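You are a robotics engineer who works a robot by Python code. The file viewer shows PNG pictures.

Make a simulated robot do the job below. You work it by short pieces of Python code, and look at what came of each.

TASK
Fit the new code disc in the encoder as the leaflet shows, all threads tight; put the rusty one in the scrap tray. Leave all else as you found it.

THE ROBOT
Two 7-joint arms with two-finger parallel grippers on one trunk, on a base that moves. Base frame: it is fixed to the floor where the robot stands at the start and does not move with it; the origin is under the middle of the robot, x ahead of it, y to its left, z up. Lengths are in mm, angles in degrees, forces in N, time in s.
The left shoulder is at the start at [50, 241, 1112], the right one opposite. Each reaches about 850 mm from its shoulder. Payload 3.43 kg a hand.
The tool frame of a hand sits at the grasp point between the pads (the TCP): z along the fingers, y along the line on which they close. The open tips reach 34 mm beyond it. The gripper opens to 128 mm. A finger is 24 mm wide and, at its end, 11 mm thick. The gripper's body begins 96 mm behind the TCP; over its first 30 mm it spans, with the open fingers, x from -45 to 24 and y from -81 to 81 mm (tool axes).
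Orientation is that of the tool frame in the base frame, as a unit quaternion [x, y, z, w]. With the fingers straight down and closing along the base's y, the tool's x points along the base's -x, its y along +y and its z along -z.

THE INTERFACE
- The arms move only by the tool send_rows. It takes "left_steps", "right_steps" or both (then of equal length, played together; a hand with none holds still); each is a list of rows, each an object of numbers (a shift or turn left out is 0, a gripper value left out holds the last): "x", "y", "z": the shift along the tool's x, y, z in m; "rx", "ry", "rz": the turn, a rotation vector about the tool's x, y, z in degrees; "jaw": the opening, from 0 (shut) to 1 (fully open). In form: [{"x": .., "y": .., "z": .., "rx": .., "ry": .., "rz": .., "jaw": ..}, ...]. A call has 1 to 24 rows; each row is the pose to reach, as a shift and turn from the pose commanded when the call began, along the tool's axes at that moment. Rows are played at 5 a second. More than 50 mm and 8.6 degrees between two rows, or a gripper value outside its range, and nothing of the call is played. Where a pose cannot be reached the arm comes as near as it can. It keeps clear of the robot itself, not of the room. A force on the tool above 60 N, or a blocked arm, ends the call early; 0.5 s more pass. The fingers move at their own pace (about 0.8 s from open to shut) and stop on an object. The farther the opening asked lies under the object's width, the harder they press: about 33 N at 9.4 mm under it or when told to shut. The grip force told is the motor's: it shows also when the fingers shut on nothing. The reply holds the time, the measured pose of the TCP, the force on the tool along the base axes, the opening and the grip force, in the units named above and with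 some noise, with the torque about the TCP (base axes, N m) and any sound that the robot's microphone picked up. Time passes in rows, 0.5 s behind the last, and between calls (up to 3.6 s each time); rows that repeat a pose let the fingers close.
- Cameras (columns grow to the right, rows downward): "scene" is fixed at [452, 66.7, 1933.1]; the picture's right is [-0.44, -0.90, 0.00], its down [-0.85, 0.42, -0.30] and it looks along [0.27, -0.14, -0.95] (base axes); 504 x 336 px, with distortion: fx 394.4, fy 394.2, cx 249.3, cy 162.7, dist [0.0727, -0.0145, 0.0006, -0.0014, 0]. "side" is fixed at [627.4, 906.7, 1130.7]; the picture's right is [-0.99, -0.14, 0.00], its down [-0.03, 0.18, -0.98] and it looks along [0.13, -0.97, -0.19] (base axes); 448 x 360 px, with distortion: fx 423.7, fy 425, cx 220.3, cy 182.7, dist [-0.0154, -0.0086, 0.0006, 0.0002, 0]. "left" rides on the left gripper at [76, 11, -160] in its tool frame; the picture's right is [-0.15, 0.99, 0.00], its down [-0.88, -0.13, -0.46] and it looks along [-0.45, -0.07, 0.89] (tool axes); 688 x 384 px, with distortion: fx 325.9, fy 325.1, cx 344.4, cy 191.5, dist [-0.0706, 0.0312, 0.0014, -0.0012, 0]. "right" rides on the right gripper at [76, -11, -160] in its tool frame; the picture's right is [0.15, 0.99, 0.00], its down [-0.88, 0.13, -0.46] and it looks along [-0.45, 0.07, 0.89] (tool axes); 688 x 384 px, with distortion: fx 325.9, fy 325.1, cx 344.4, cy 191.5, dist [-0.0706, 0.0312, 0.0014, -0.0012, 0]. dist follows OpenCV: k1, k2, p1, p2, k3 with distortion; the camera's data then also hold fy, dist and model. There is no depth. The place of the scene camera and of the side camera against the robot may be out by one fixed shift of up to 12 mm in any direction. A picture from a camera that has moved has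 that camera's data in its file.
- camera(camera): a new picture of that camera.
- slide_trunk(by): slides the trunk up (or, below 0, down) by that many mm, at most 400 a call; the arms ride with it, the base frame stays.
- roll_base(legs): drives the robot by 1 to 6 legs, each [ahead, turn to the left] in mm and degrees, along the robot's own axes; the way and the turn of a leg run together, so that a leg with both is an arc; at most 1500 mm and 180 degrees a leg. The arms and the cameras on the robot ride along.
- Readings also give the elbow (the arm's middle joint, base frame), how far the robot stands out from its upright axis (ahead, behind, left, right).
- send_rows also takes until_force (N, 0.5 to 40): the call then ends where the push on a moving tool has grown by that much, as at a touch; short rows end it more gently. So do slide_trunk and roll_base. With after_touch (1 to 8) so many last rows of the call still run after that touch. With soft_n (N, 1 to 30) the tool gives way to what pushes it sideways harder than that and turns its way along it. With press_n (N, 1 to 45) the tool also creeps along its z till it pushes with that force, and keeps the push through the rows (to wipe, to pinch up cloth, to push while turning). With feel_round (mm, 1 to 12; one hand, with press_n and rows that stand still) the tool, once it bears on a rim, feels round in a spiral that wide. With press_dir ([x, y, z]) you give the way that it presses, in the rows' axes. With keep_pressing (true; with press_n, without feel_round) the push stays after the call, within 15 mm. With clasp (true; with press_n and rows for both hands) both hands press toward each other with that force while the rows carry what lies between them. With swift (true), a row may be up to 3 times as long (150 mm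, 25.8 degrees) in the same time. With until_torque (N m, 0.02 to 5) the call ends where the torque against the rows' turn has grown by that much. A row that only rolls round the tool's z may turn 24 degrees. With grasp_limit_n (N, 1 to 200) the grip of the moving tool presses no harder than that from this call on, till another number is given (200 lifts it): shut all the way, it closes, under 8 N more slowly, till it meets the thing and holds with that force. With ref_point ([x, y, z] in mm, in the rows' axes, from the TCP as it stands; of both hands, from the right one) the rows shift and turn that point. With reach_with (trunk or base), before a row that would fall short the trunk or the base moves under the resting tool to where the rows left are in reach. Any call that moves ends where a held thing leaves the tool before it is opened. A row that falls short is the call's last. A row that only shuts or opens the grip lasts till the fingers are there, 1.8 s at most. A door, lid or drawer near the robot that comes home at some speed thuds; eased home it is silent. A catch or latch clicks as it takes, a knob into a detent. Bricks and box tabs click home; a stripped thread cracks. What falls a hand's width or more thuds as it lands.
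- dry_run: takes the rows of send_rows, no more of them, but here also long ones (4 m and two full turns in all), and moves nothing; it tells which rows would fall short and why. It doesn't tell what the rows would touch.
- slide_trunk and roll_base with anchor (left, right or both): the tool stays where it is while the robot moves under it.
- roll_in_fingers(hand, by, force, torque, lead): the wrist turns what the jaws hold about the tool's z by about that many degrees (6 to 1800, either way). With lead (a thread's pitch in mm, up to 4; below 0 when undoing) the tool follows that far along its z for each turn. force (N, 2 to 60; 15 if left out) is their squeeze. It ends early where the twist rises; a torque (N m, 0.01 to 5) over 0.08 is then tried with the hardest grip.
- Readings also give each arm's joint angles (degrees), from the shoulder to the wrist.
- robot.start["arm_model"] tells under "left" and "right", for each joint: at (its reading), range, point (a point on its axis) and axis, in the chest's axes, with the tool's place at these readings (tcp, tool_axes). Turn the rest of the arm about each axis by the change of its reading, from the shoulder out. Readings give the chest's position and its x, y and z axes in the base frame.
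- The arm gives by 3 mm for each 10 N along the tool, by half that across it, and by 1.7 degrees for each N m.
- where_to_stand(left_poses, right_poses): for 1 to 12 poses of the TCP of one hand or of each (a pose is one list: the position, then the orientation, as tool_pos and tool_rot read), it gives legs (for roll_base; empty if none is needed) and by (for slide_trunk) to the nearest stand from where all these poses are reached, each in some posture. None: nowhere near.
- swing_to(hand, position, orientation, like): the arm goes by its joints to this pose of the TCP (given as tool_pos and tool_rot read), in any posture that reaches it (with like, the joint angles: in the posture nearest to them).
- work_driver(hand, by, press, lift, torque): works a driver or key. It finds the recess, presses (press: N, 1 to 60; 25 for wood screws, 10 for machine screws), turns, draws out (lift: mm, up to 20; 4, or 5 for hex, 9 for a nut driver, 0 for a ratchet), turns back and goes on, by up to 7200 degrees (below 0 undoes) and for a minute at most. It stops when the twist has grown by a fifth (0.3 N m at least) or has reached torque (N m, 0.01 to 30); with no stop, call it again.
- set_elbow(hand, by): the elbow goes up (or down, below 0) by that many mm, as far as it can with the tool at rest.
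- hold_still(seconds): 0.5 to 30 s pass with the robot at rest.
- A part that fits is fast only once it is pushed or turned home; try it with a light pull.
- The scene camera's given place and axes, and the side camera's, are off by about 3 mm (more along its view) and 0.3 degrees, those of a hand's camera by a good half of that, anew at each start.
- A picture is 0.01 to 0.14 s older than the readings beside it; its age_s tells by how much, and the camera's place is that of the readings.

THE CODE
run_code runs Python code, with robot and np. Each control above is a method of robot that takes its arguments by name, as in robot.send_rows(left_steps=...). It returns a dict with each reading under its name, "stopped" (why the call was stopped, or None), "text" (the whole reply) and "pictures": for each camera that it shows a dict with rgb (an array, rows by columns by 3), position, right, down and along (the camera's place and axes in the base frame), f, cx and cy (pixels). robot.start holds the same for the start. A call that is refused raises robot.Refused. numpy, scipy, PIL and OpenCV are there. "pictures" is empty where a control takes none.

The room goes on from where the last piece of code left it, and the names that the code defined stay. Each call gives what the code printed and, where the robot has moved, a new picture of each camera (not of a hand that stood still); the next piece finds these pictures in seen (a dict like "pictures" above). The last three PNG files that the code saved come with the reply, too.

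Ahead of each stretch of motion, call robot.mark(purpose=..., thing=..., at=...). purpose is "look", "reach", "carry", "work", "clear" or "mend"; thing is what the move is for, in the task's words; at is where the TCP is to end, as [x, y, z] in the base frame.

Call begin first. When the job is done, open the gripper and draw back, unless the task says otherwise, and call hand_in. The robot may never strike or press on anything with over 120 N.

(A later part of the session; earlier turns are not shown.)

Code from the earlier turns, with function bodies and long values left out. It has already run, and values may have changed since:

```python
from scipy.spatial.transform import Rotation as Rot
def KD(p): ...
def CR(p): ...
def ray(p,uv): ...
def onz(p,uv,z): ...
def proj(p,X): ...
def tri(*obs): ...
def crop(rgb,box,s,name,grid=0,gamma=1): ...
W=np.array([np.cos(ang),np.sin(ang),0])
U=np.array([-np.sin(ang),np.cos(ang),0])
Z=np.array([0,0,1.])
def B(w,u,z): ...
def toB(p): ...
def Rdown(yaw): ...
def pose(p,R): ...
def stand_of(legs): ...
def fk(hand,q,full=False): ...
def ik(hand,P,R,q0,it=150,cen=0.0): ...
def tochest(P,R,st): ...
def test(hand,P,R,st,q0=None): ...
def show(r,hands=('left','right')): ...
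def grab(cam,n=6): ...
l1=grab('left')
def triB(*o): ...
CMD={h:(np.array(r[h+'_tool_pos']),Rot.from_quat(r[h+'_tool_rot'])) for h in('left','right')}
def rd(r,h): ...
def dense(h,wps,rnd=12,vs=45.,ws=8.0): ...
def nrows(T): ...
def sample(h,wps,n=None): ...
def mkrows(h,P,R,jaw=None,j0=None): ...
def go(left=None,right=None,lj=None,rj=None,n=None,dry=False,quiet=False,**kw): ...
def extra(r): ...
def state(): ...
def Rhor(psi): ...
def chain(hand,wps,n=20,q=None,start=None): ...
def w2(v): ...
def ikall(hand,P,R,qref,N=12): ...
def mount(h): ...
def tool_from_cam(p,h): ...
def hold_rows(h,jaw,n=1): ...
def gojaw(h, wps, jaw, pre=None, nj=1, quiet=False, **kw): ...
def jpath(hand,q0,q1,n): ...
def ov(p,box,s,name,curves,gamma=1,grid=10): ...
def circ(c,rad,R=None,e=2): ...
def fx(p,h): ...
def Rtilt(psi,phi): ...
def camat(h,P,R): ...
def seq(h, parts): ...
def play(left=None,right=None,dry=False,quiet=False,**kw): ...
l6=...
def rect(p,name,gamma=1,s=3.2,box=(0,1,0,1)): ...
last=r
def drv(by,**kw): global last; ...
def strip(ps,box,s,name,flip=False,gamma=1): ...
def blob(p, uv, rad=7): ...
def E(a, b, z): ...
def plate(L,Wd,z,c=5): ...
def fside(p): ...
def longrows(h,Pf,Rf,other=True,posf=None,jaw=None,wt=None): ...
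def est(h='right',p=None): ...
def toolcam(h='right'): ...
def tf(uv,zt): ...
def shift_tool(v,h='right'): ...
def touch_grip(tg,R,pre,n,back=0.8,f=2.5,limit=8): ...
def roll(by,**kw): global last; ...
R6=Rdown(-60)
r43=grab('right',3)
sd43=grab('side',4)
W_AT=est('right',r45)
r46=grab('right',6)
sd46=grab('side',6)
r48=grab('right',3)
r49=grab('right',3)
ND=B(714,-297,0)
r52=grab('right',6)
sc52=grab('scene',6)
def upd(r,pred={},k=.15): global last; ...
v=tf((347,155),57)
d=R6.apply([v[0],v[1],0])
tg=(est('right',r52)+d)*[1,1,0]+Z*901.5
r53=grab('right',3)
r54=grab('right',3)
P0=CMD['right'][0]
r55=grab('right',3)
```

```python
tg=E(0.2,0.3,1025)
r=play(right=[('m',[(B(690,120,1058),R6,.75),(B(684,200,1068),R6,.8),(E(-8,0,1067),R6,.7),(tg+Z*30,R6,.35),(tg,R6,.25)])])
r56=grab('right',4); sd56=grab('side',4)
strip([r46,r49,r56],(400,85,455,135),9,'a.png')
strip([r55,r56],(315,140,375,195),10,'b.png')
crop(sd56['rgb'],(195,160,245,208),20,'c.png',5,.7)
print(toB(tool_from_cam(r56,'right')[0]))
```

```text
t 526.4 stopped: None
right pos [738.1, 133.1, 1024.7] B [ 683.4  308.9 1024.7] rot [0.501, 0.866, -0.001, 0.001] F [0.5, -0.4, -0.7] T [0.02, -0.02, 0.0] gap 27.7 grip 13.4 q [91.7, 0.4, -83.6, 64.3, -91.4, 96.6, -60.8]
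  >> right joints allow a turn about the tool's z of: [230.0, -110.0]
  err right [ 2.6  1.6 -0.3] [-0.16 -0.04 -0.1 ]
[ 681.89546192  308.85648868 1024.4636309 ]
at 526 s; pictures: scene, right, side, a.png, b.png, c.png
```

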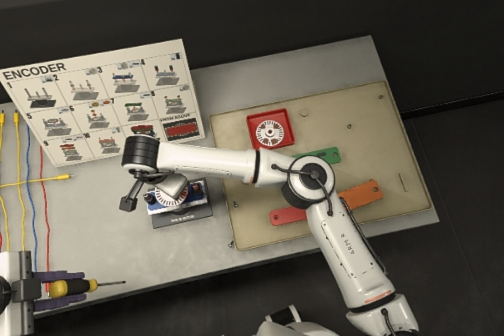

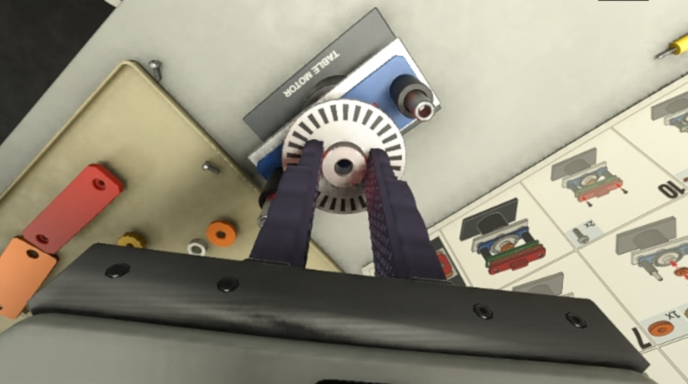

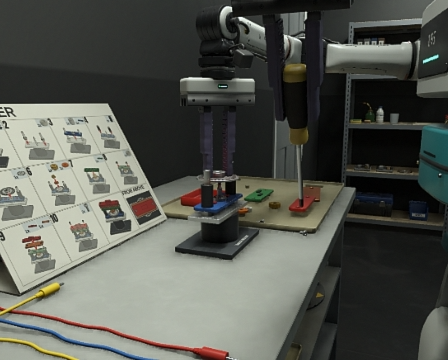

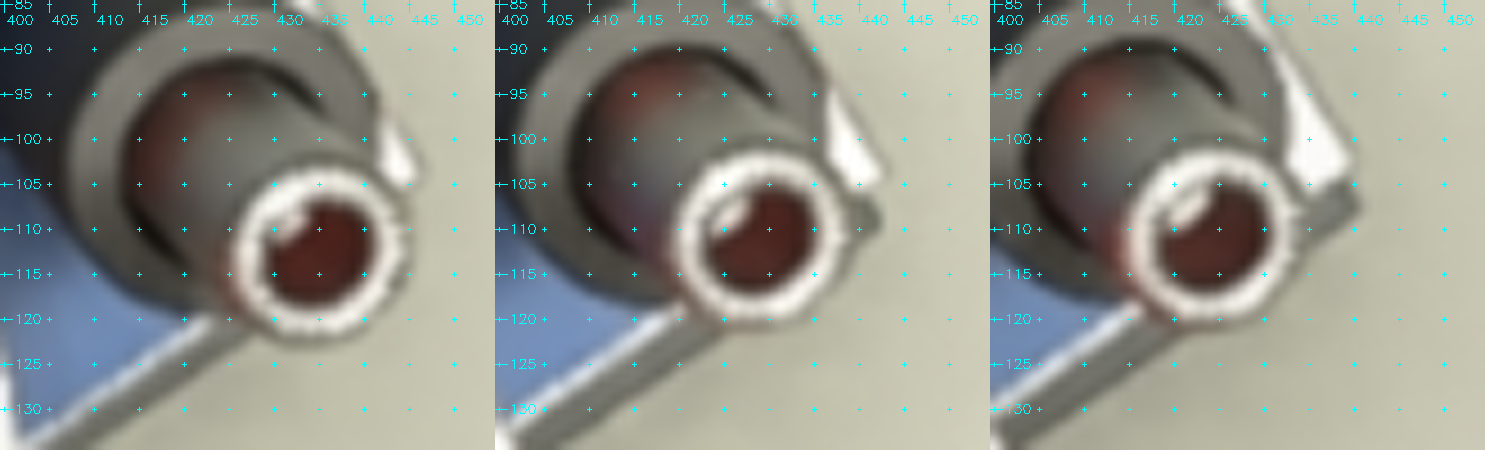

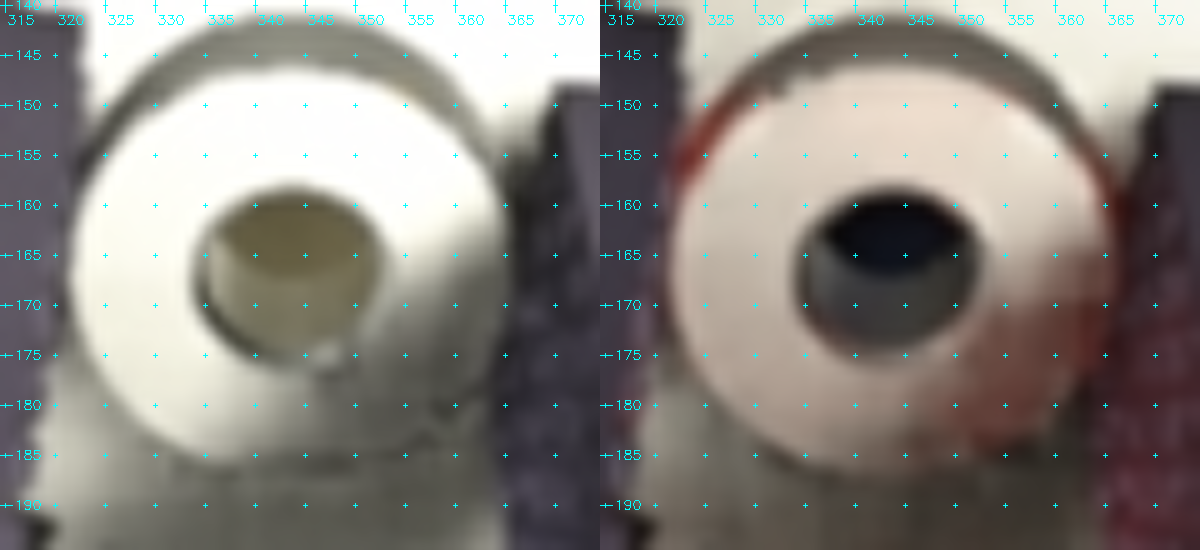

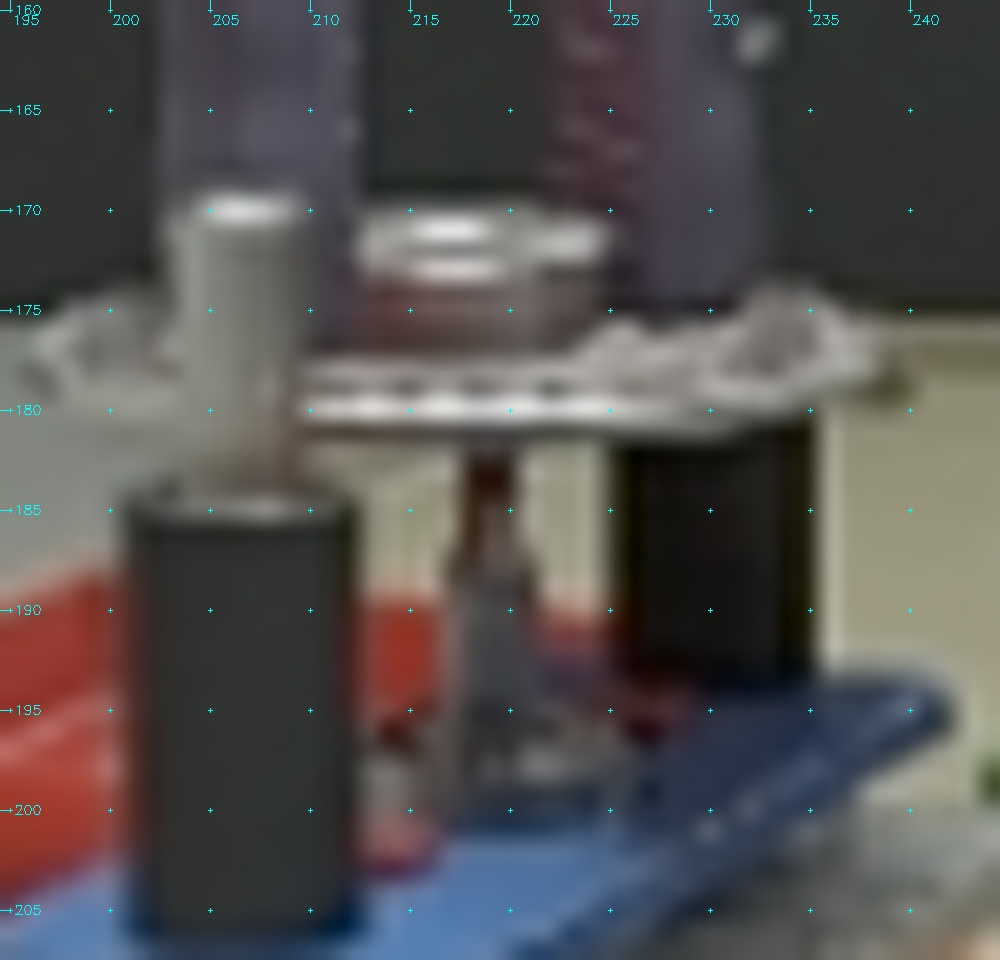

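```python
PREF=tf((434.5,112.6),1025.3-1014)-np.array([1.1,2.9,0])
def shaft_off(uv,zt,hole):
    s=tf(uv,zt-1014)-PREF; d=(s-hole)*[1,1,0]; print('shaft',s.round(1),'hole',hole.round(1),'bench',toB(R6.apply(d)).round(1)); return d
hole=tf((343.5,166.8),24.5)
d=shaft_off((423.9,110.7),1024.6,hole)
tg=shift_tool(d)-Z*3
r=play(right=[('m',[(tg,R6)],None,2)])
r57=grab('right',4)
strip([r56,r57],(400,85,455,135),11,'a.png')
```

```text
shaft [ 1.3 -3.1 -0.7] hole [-0.7 -0.1 24.5] bench [-3.6 -0.7  0. ]
t 527.0 stopped: None
right pos [735.3, 132.7, 1021.2] B [ 680.8  307.8 1021.2] rot [0.501, 0.866, -0.001, 0.001] F [0.0, -0.3, -0.9] T [-0.02, 0.0, 0.01] gap 27.7 grip 13.4 q [91.4, 1.0, -83.7, 65.8, -91.5, 96.4, -59.8]
  >> right joints allow a turn about the tool's z of: [230.0, -110.0]
  err right [ 3.2  1.  -0.8] [-0.16 -0.04 -0.1 ]
at 527 s; pictures: scene, right, side, a.png
```

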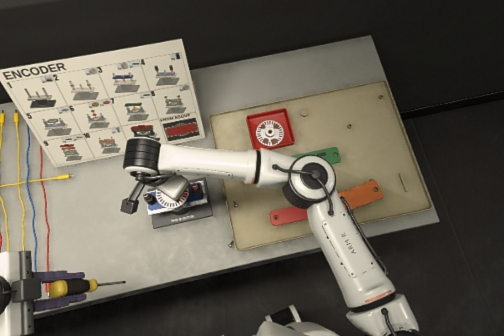

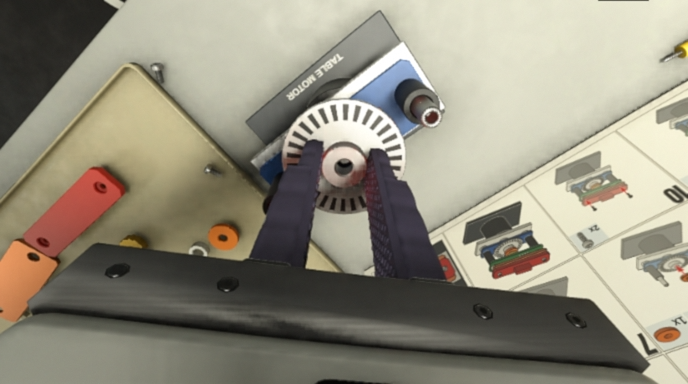

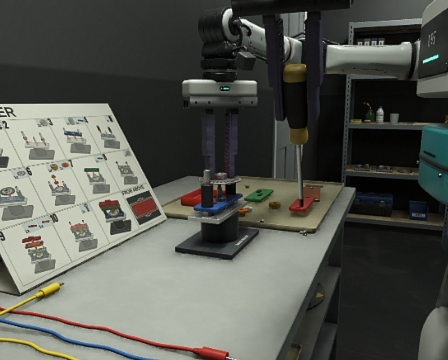

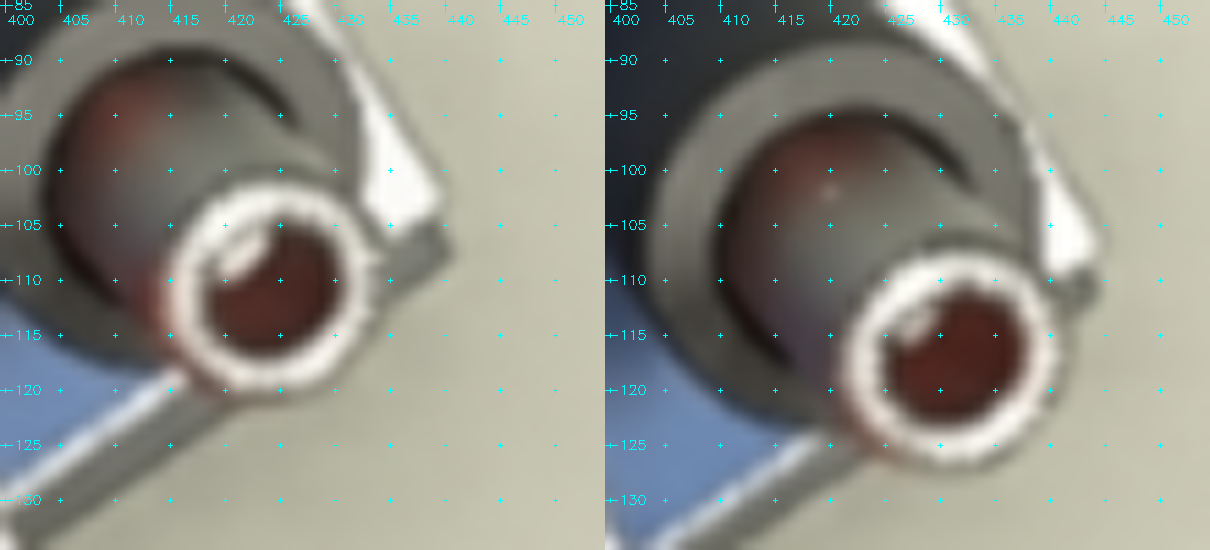

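```python
upd.__defaults__=({},.3)
CMD['right']=(CMD['right'][0]+B(2.2,.8,-.3),CMD['right'][1])
d=shaft_off((431,117),1021.4,hole)
P0=shift_tool(d*.7); R0=CMD['right'][1]
r=play(right=[('m',[(P0-Z*3,R0,.1),(P0-Z*36,R0,.1)],None,12)],until_force=4)
r58=grab('right',4); sd58=grab('side',4)
strip([r48,r58],(275,90,465,225),4,'a.png')
strip([sd46,sd58],(195,168,245,208),14,'b.png',gamma=.7)
```

```text
shaft [-0.7  0.5 -3.9] hole [-0.7 -0.1 24.5] bench [0.4 0.4 0. ]
t 528.9 stopped: stopped in row 7 (right hand): the force on the tool changed by as much as was asked; the commanded pose now lies on the row's line, as far along as the tool got
right pos [734.5, 132.7, 1007.3] B [ 680.   307.6 1007.3] rot [0.502, 0.865, 0.002, 0.001] F [-0.7, 0.4, -0.4] T [0.05, -0.01, 0.02] gap 27.7 grip 12.8 q [90.0, 1.7, -84.4, 66.9, -92.3, 94.8, -59.5]
  >> right joints allow a turn about the tool's z of: [230.0, -110.0]
  >> stopped in row 7 (right hand): the force on the tool changed by as much as was asked; the commanded pose now lies on the row's line, as far along as the tool got
  err right [-0.6 -0.5 21.8] [ 0.16 -0.21 -0.24]
at 529 s; pictures: scene, right, side, a.png, b.png
```

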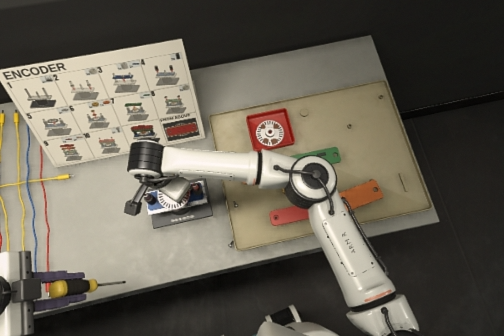

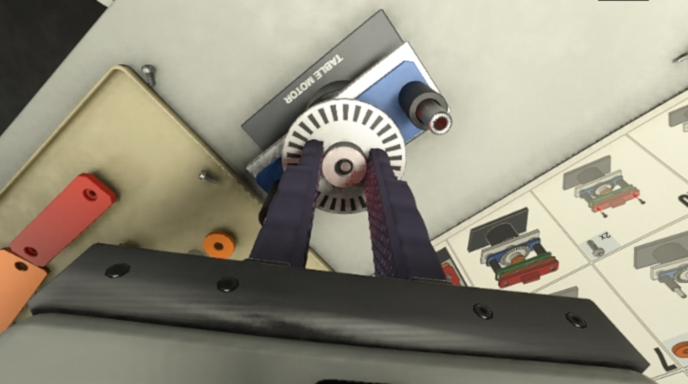

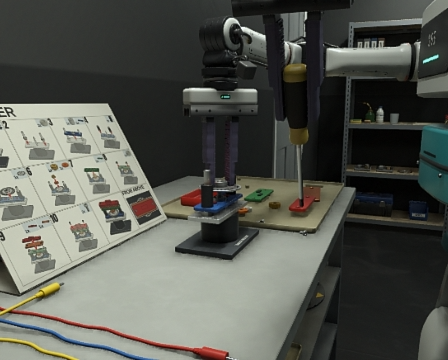

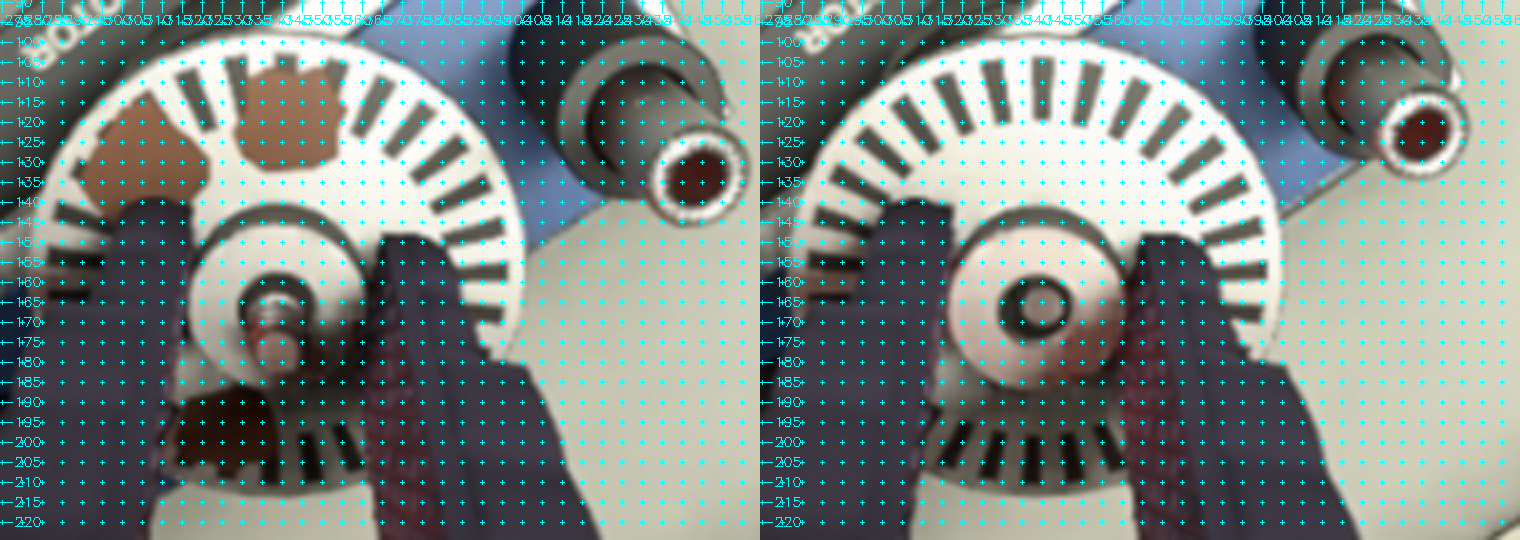

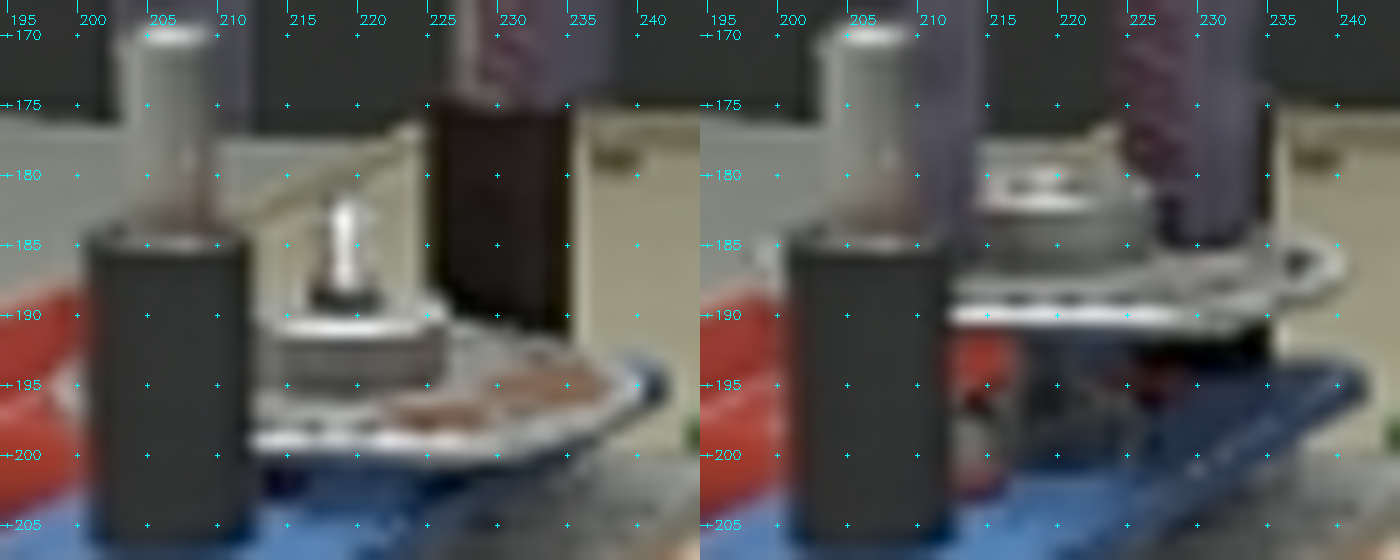

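```python
strip([r48,r58],(328,150,360,190),22,'a.png')
```

```text
at 529 s; pictures: a.png
```

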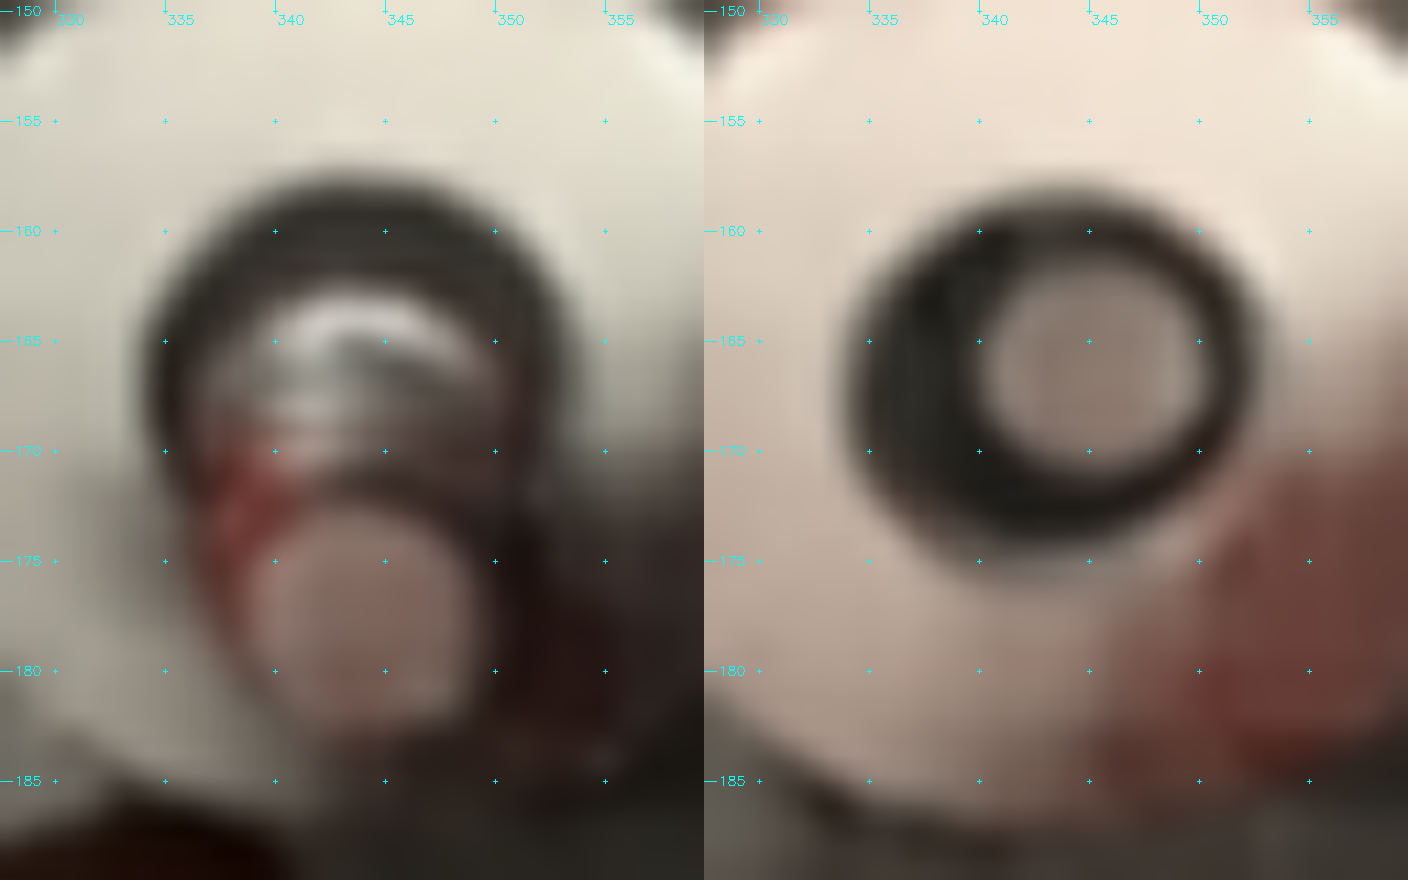

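```python
d=(tf((345.2,166.2),1007.3-981.3)-tf((343.4,166.8),24.5))*[1,1,0]; print(d)
P0=shift_tool(d*1.1)+Z*.3; R0=CMD['right'][1]
r=play(right=[('m',[(P0,R0)]),('m',[(P0-Z*23,R0)],None,9)],until_force=4)
r59=grab('right',4); sd59=grab('side',4)
strip([r48,r59],(275,90,465,225),4,'a.png')
strip([sd46,sd59],(195,168,245,208),14,'b.png',gamma=.7)
```

```text
[-0.06546167  1.12786796  0.        ]
t 531.3 stopped: stopped in row 10 (right hand): the force on the tool changed by as much as was asked; the commanded pose now lies on the row's line, as far along as the tool got
right pos [735.5, 132.5, 989.5] B [681.1 307.7 989.5] rot [0.501, 0.865, 0.001, 0.002] F [-0.5, -0.3, -0.2] T [-0.01, 0.05, 0.02] gap 27.7 grip 13.4 q [88.6, 1.4, -85.5, 66.5, -93.3, 93.4, -59.7]
  >> right joints allow a turn about the tool's z of: [230.0, -110.0]
  >> stopped in row 10 (right hand): the force on the tool changed by as much as was asked; the commanded pose now lies on the row's line, as far along as the tool got
  err right [-0.5 -1.2  4.9] [ 0.01 -0.25 -0.14]
at 531 s; pictures: scene, right, side, a.png, b.png
```

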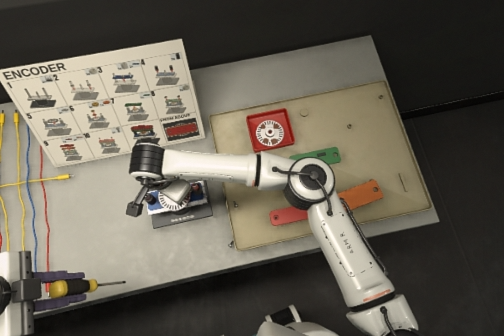

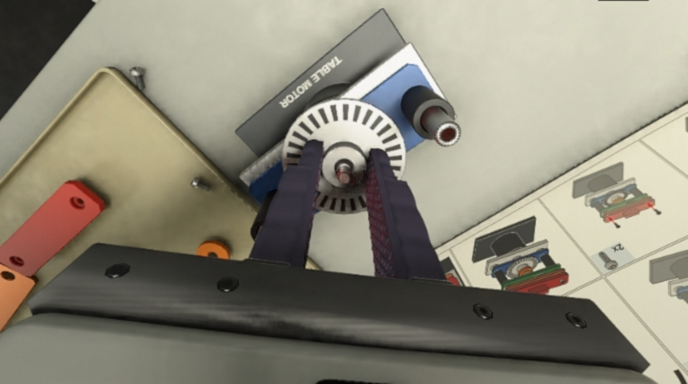

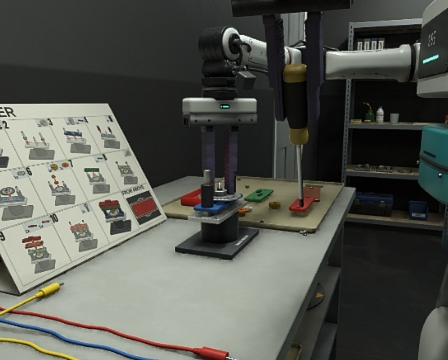

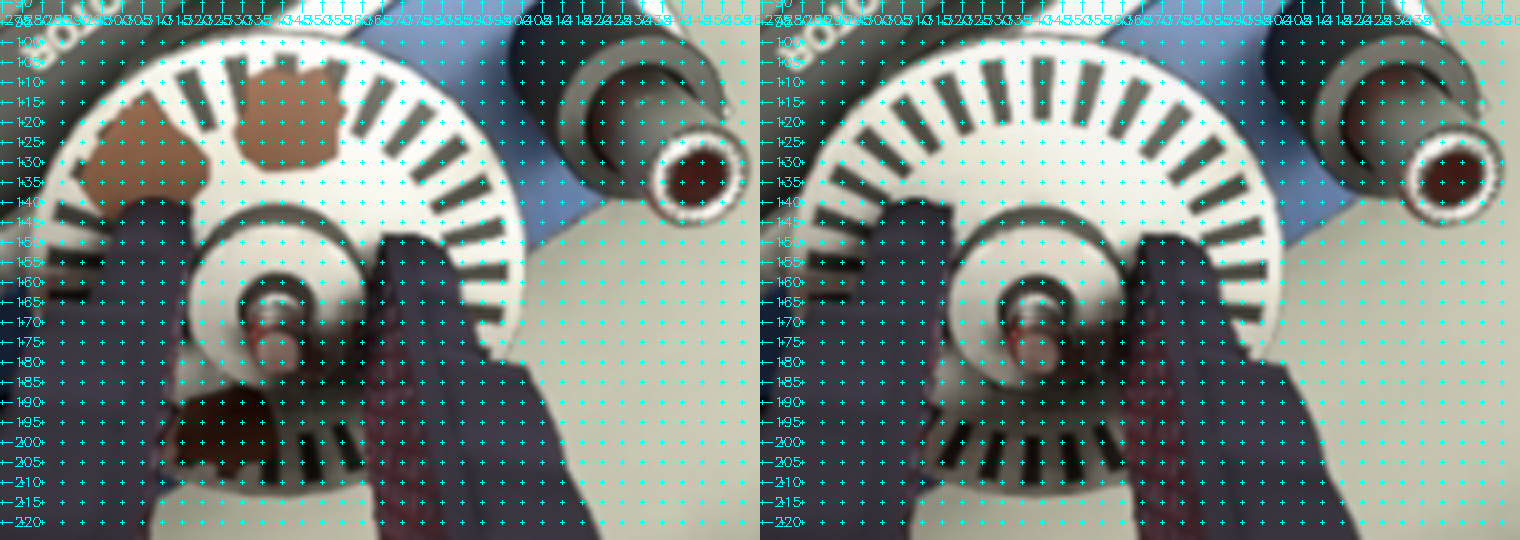

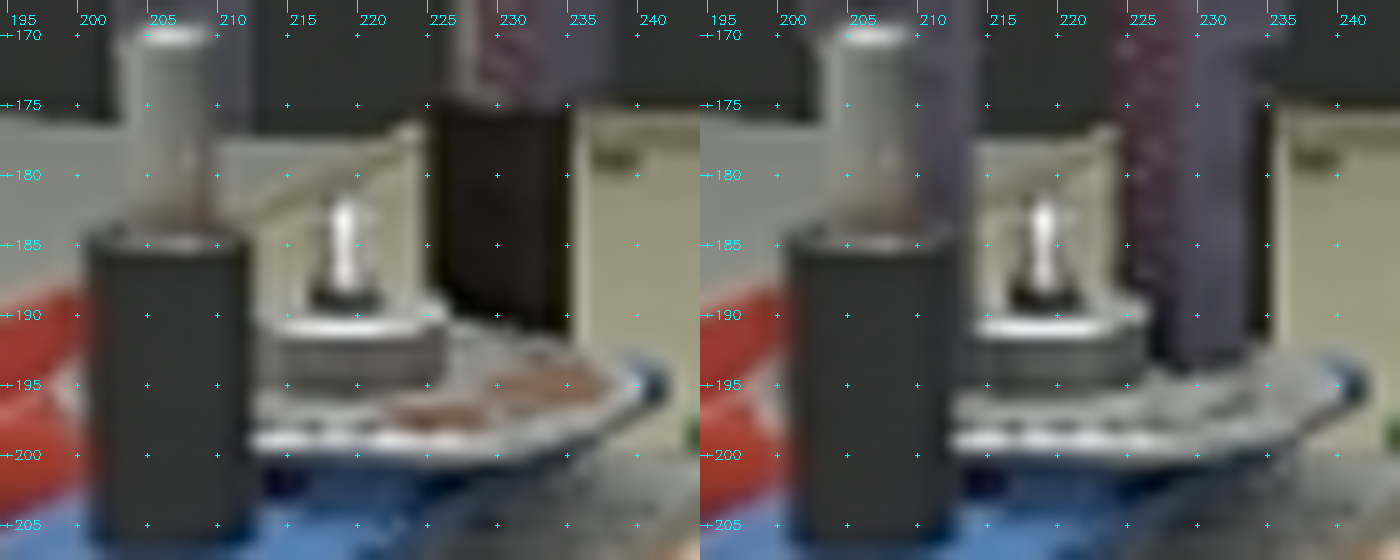

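```python
SHAFT_CMD=CMD['right'][0].copy(); print(toB(SHAFT_CMD),toB(W_AT))
P0=CMD['right'][0]; WP=W_AT*[1,1,0]
robot.mark(purpose='reach',thing='orange washer',at=W_AT.tolist())
r=play(right=[('j',40),('m',[(P0+Z*40,R6,.6),(P0+Z*72-U*10,R6,.9),(B(693,190,1060),R6),(WP+Z*1000,R6),(WP+Z*945,R6,.8),(WP+Z*926,R6,.4)],44)])
r60=grab('right',4)
crop(r60['rgb'],(305,120,385,195),11,'a.png',5)
print(toB(tool_from_cam(r60,'right')[0]))
```

```text
[681.54596745 308.89887836 989.5       ] [704.73235734 115.50682315 904.18142606]
t 534.5 stopped: None
right pos [711.4, -58.8, 925.7] B [704.3 116.3 925.7] rot [0.502, 0.865, 0.001, 0.0] F [-0.2, -0.6, -0.1] T [0.0, 0.0, 0.01] gap 43.6 grip 0.1 q [80.5, 33.9, -86.2, 90.4, -97.9, 88.4, -68.3]
  >> right joints allow a turn about the tool's z of: [240.0, -100.0]
  err right [-0.4  0.8 -0.3] [ 0.1  -0.06 -0.26]
[703.91308691 115.15275663 924.16531108]
at 535 s; pictures: scene, right, side, a.png
```

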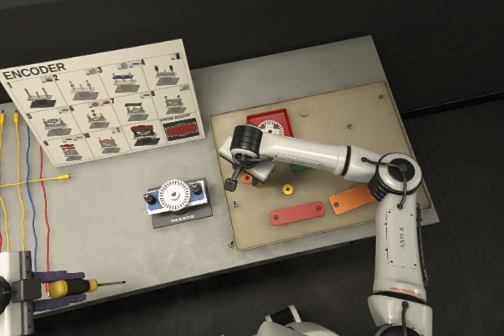

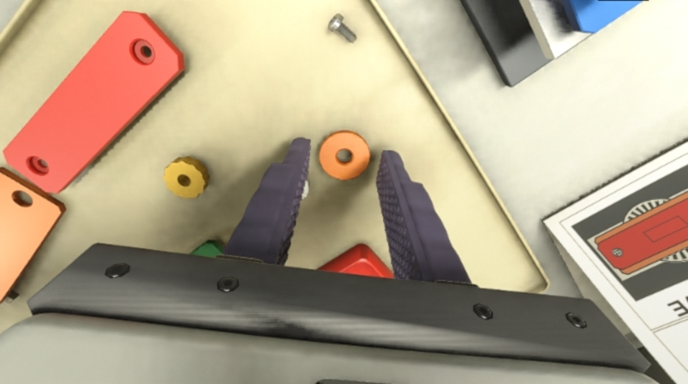

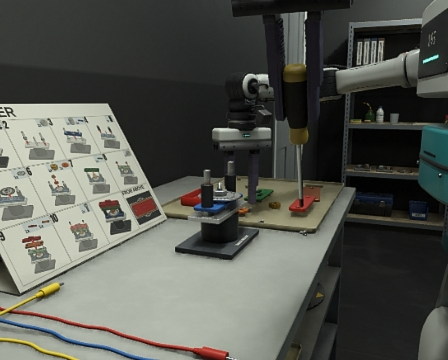

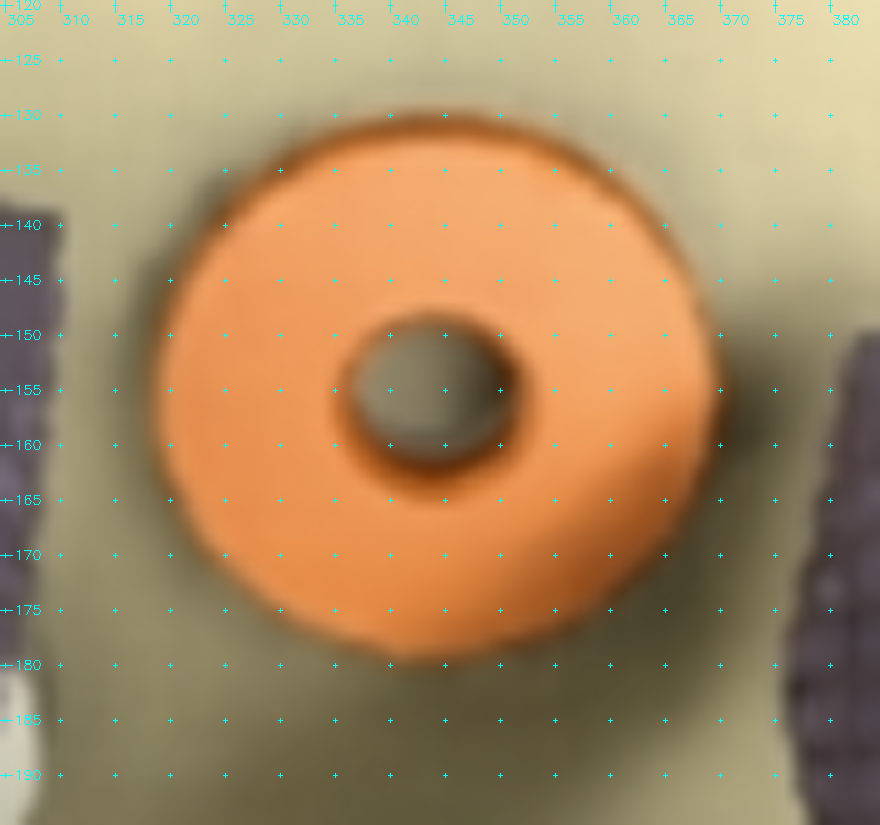

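```python
v=tf((344,156),925.3-880.3); print(v)
tg=shift_tool([v[0],v[1],0])+Z*(904.2-925.5)
r=play(right=[('m',[(tg+Z*8,R6,.3),(tg,R6,.15)],41),('j',0)],grasp_limit_n=5)
r61=grab('right',3)
robot.mark(purpose='carry',thing='orange washer',at=E(0,0,995).tolist())
P0=CMD['right'][0]; tg=SHAFT_CMD*[1,1,0]+Z*1018-U*.7-W*.4
r=play(right=[('m',[(P0+Z*25,R6,.4),(B(700,135,1030),R6,.8),(B(688,210,1064),R6,.8),(E(-10,0,1060),R6,.7),(tg+Z*20,R6,.35),(tg,R6,.25)])])
r62=grab('right',4)
strip([r61,r62],(310,130,380,200),10,'a.png')
crop(r62['rgb'],(405,90,460,140),12,'b.png',5)
```

```text
[-1.39029166  0.28897454 45.        ]
t 536.5 stopped: None
right pos [710.5, -60.9, 905.4] B [703.9 114.  905.4] rot [0.501, 0.865, 0.002, 0.001] F [-0.1, -0.1, -0.1] T [0.01, 0.02, 0.0] gap 33.3 grip 6.8 q [78.7, 33.8, -87.1, 89.7, -99.5, 86.4, -68.7]
  >> right joints allow a turn about the tool's z of: [240.0, -100.0]
  err right [-1.8 -0.9  0.8] [ 0.14 -0.21 -0.16]
t 539.7 stopped: None
right pos [735.3, 133.2, 1017.8] B [ 680.7  308.3 1017.8] rot [0.501, 0.865, 0.001, 0.001] F [0.5, 0.4, 0.5] T [0.0, -0.01, 0.01] gap 33.3 grip 7.3 q [90.8, 0.9, -83.5, 65.7, -92.0, 96.2, -59.9]
  >> right joints allow a turn about the tool's z of: [230.0, -110.0]
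  err right [-0.4  0.1 -0.2] [ 0.04 -0.16 -0.16]
at 540 s; pictures: scene, right, side, a.png, b.png
```

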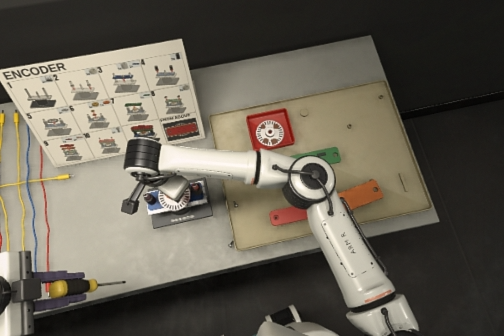

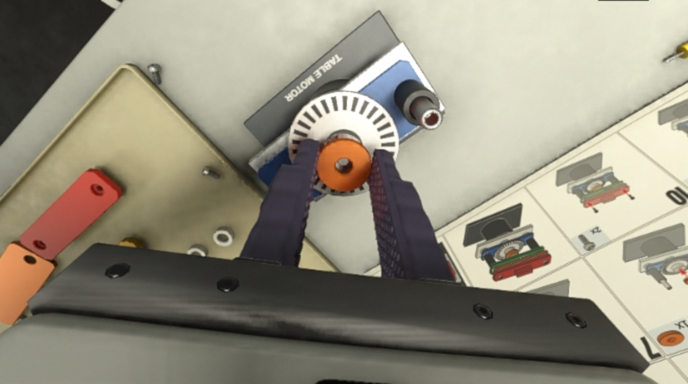

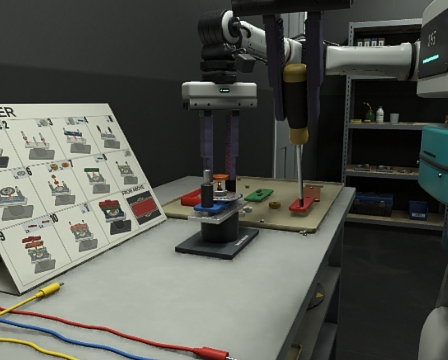

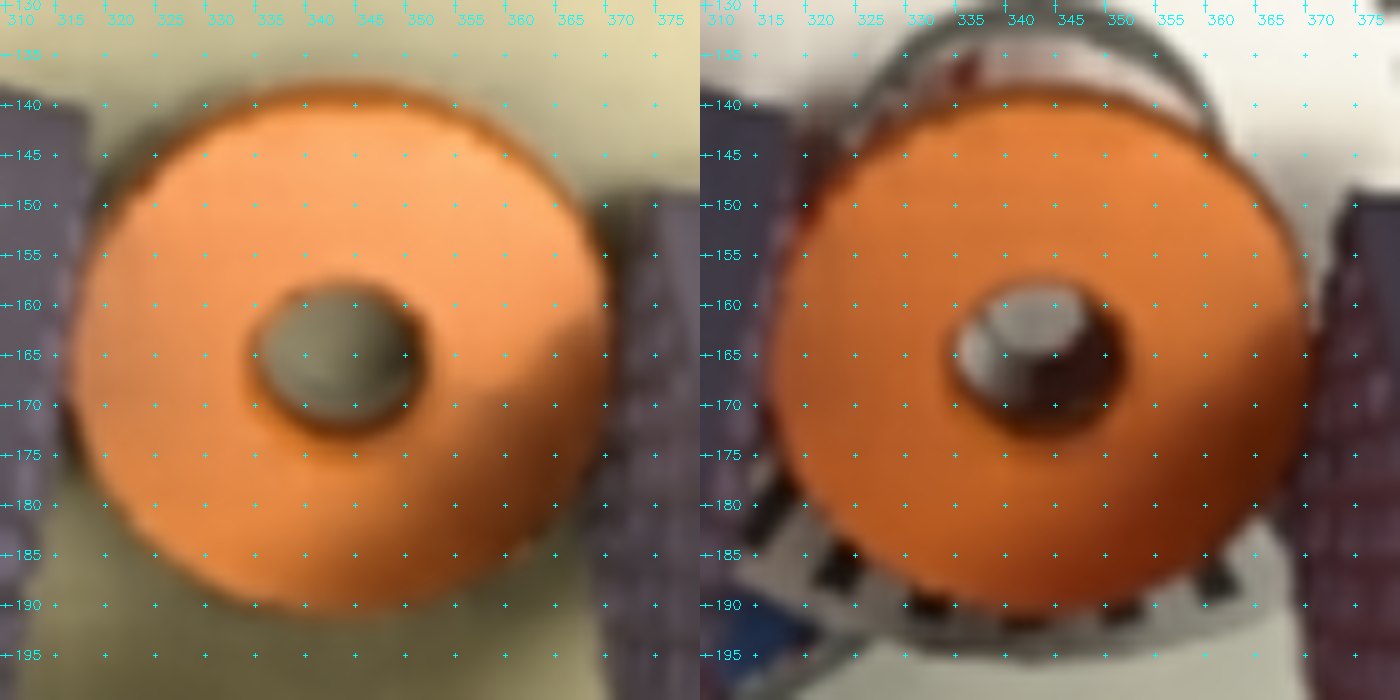

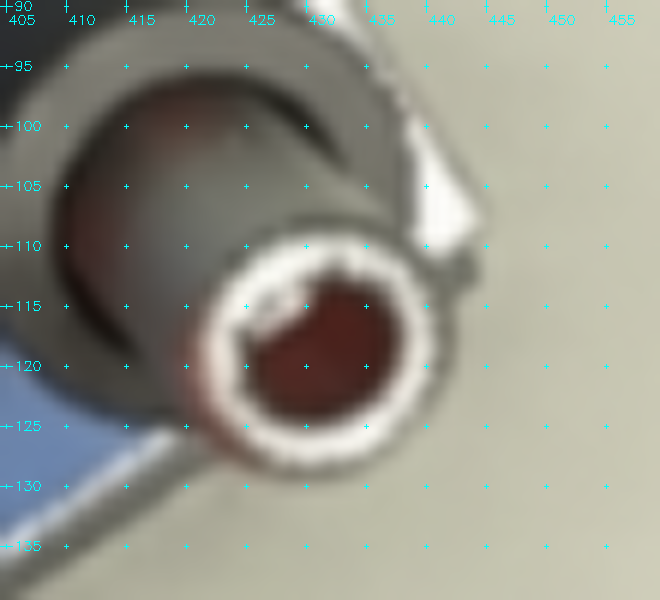

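```python
hole=tf((343.2,166),24.5); s=tf((343.3,160.3),1017.9-981.3); print(s,hole)
d1=shaft_off((431,118.4),1017.9,hole); d=((s-hole)*[1,1,0]+d1)/2; print(d)
P0=shift_tool(d); R0=CMD['right'][1]
r=play(right=[('m',[(P0-Z*3,R0,.1),(P0-Z*28,R0,.1)],None,10)],until_force=2.5)
r63=grab('right',4); sd63=grab('side',4)
strip([r43,r63],(310,130,380,200),10,'a.png')
strip([sd43,sd63],(200,168,240,204),16,'b.png',gamma=.7)
```

```text
[-1.21322977 -0.18602803 36.6       ] [-0.16174231 -0.36578625 24.5       ]
shaft [-0.6 -0.4 -7.4] hole [-0.2 -0.4 24.5] bench [ 0.3 -0.4  0. ]
[-0.76827767  0.07385134  0.        ]
t 541.9 stopped: stopped in row 8 (right hand): the force on the tool changed by as much as was asked; the commanded pose now lies on the row's line, as far along as the tool got
right pos [734.6, 131.4, 998.4] B [680.5 306.4 998.4] rot [0.501, 0.865, 0.001, 0.0] F [-0.7, -0.3, 0.6] T [0.01, 0.01, 0.01] gap 33.3 grip 7.1 q [89.2, 1.2, -84.5, 66.1, -93.0, 94.7, -60.0]
  >> right joints allow a turn about the tool's z of: [230.0, -110.0]
  >> stopped in row 8 (right hand): the force on the tool changed by as much as was asked; the commanded pose now lies on the row's line, as far along as the tool got
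  err right [-1.1 -1.3  8.5] [ 0.09 -0.01 -0.11]
at 542 s; pictures: scene, right, side, a.png, b.png
```

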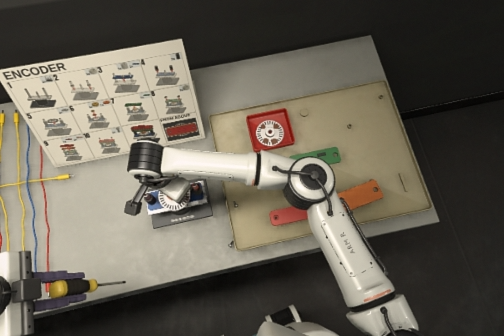

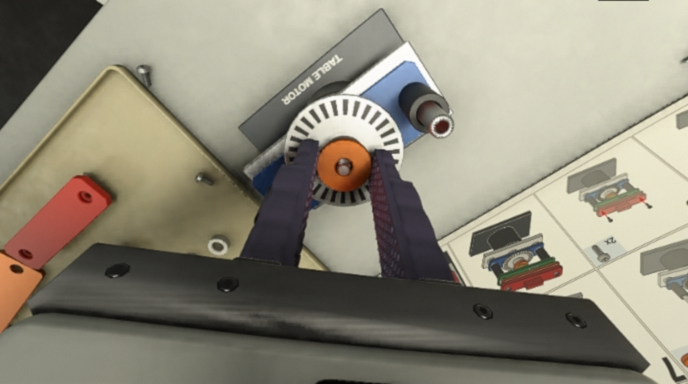

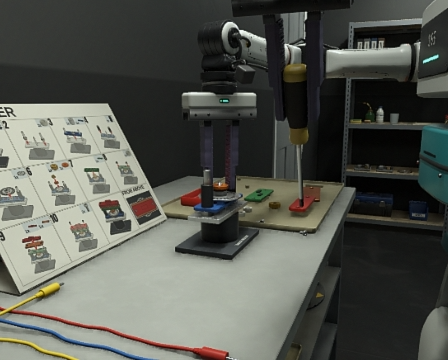

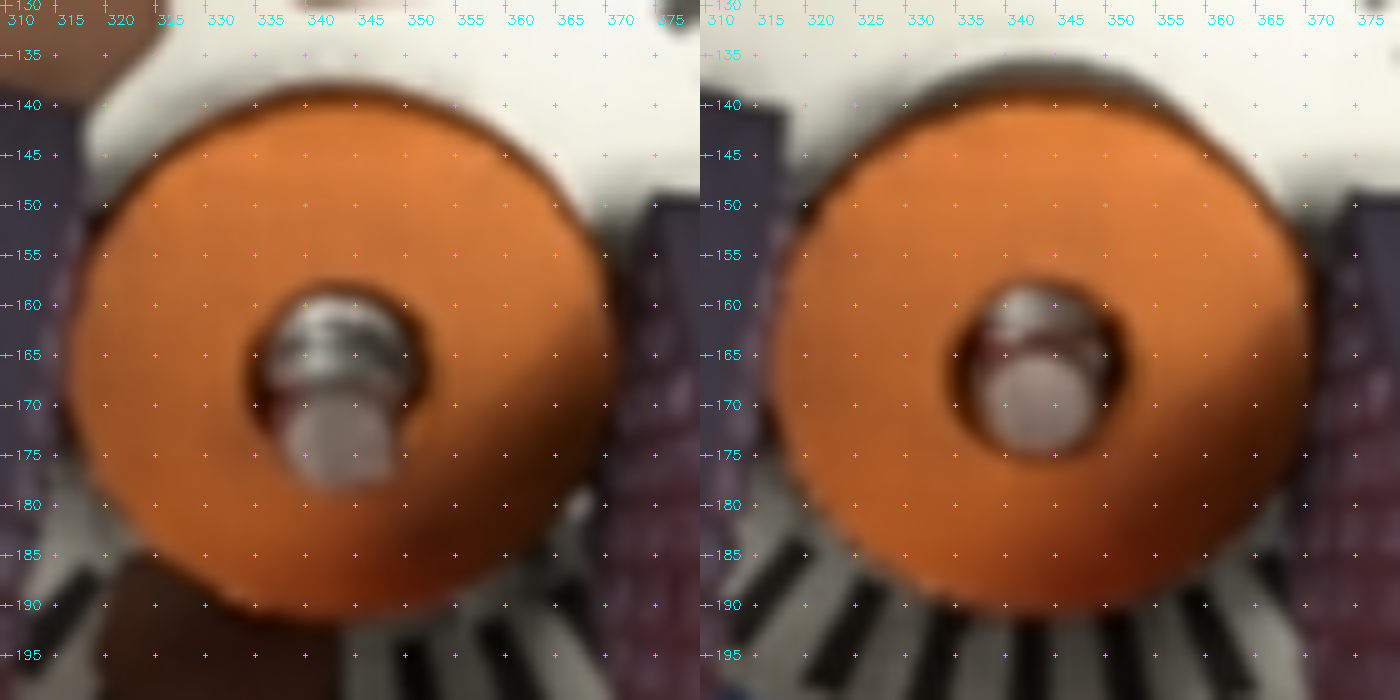

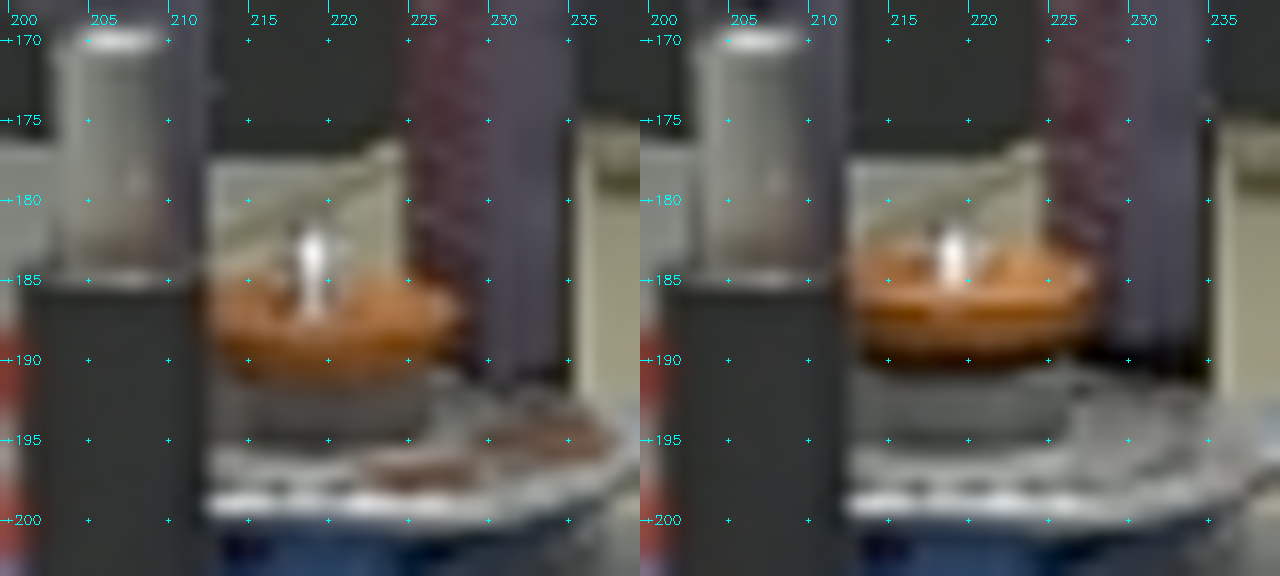

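```python
P0=shift_tool([.8,0,0]); R0=CMD['right'][1]
r=play(right=[('m',[(P0,R0)]),('m',[(P0-Z*8,R0)],None,5)],until_force=3)
r64=grab('right',4); sd64=grab('side',4)
strip([r43,r64],(310,130,380,200),10,'a.png')
strip([sd43,sd64],(200,168,240,204),16,'b.png',gamma=.7)
```

```text
t 543.2 stopped: stopped in row 4 (right hand): the force on the tool changed by as much as was asked; the commanded pose now lies on the row's line, as far along as the tool got
right pos [734.3, 131.5, 998.0] B [680.1 306.4 998. ] rot [0.502, 0.865, 0.001, 0.0] F [0.4, -0.9, -0.3] T [-0.02, -0.04, -0.01] gap 33.3 grip 7.1 q [89.2, 1.2, -84.5, 66.2, -93.0, 94.6, -59.8]
  >> right joints allow a turn about the tool's z of: [230.0, -110.0]
  >> stopped in row 4 (right hand): the force on the tool changed by as much as was asked; the commanded pose now lies on the row's line, as far along as the tool got
  err right [-0.9 -1.9  7.6] [ 0.09 -0.01 -0.21]
at 543 s; pictures: scene, side, a.png, b.png
```

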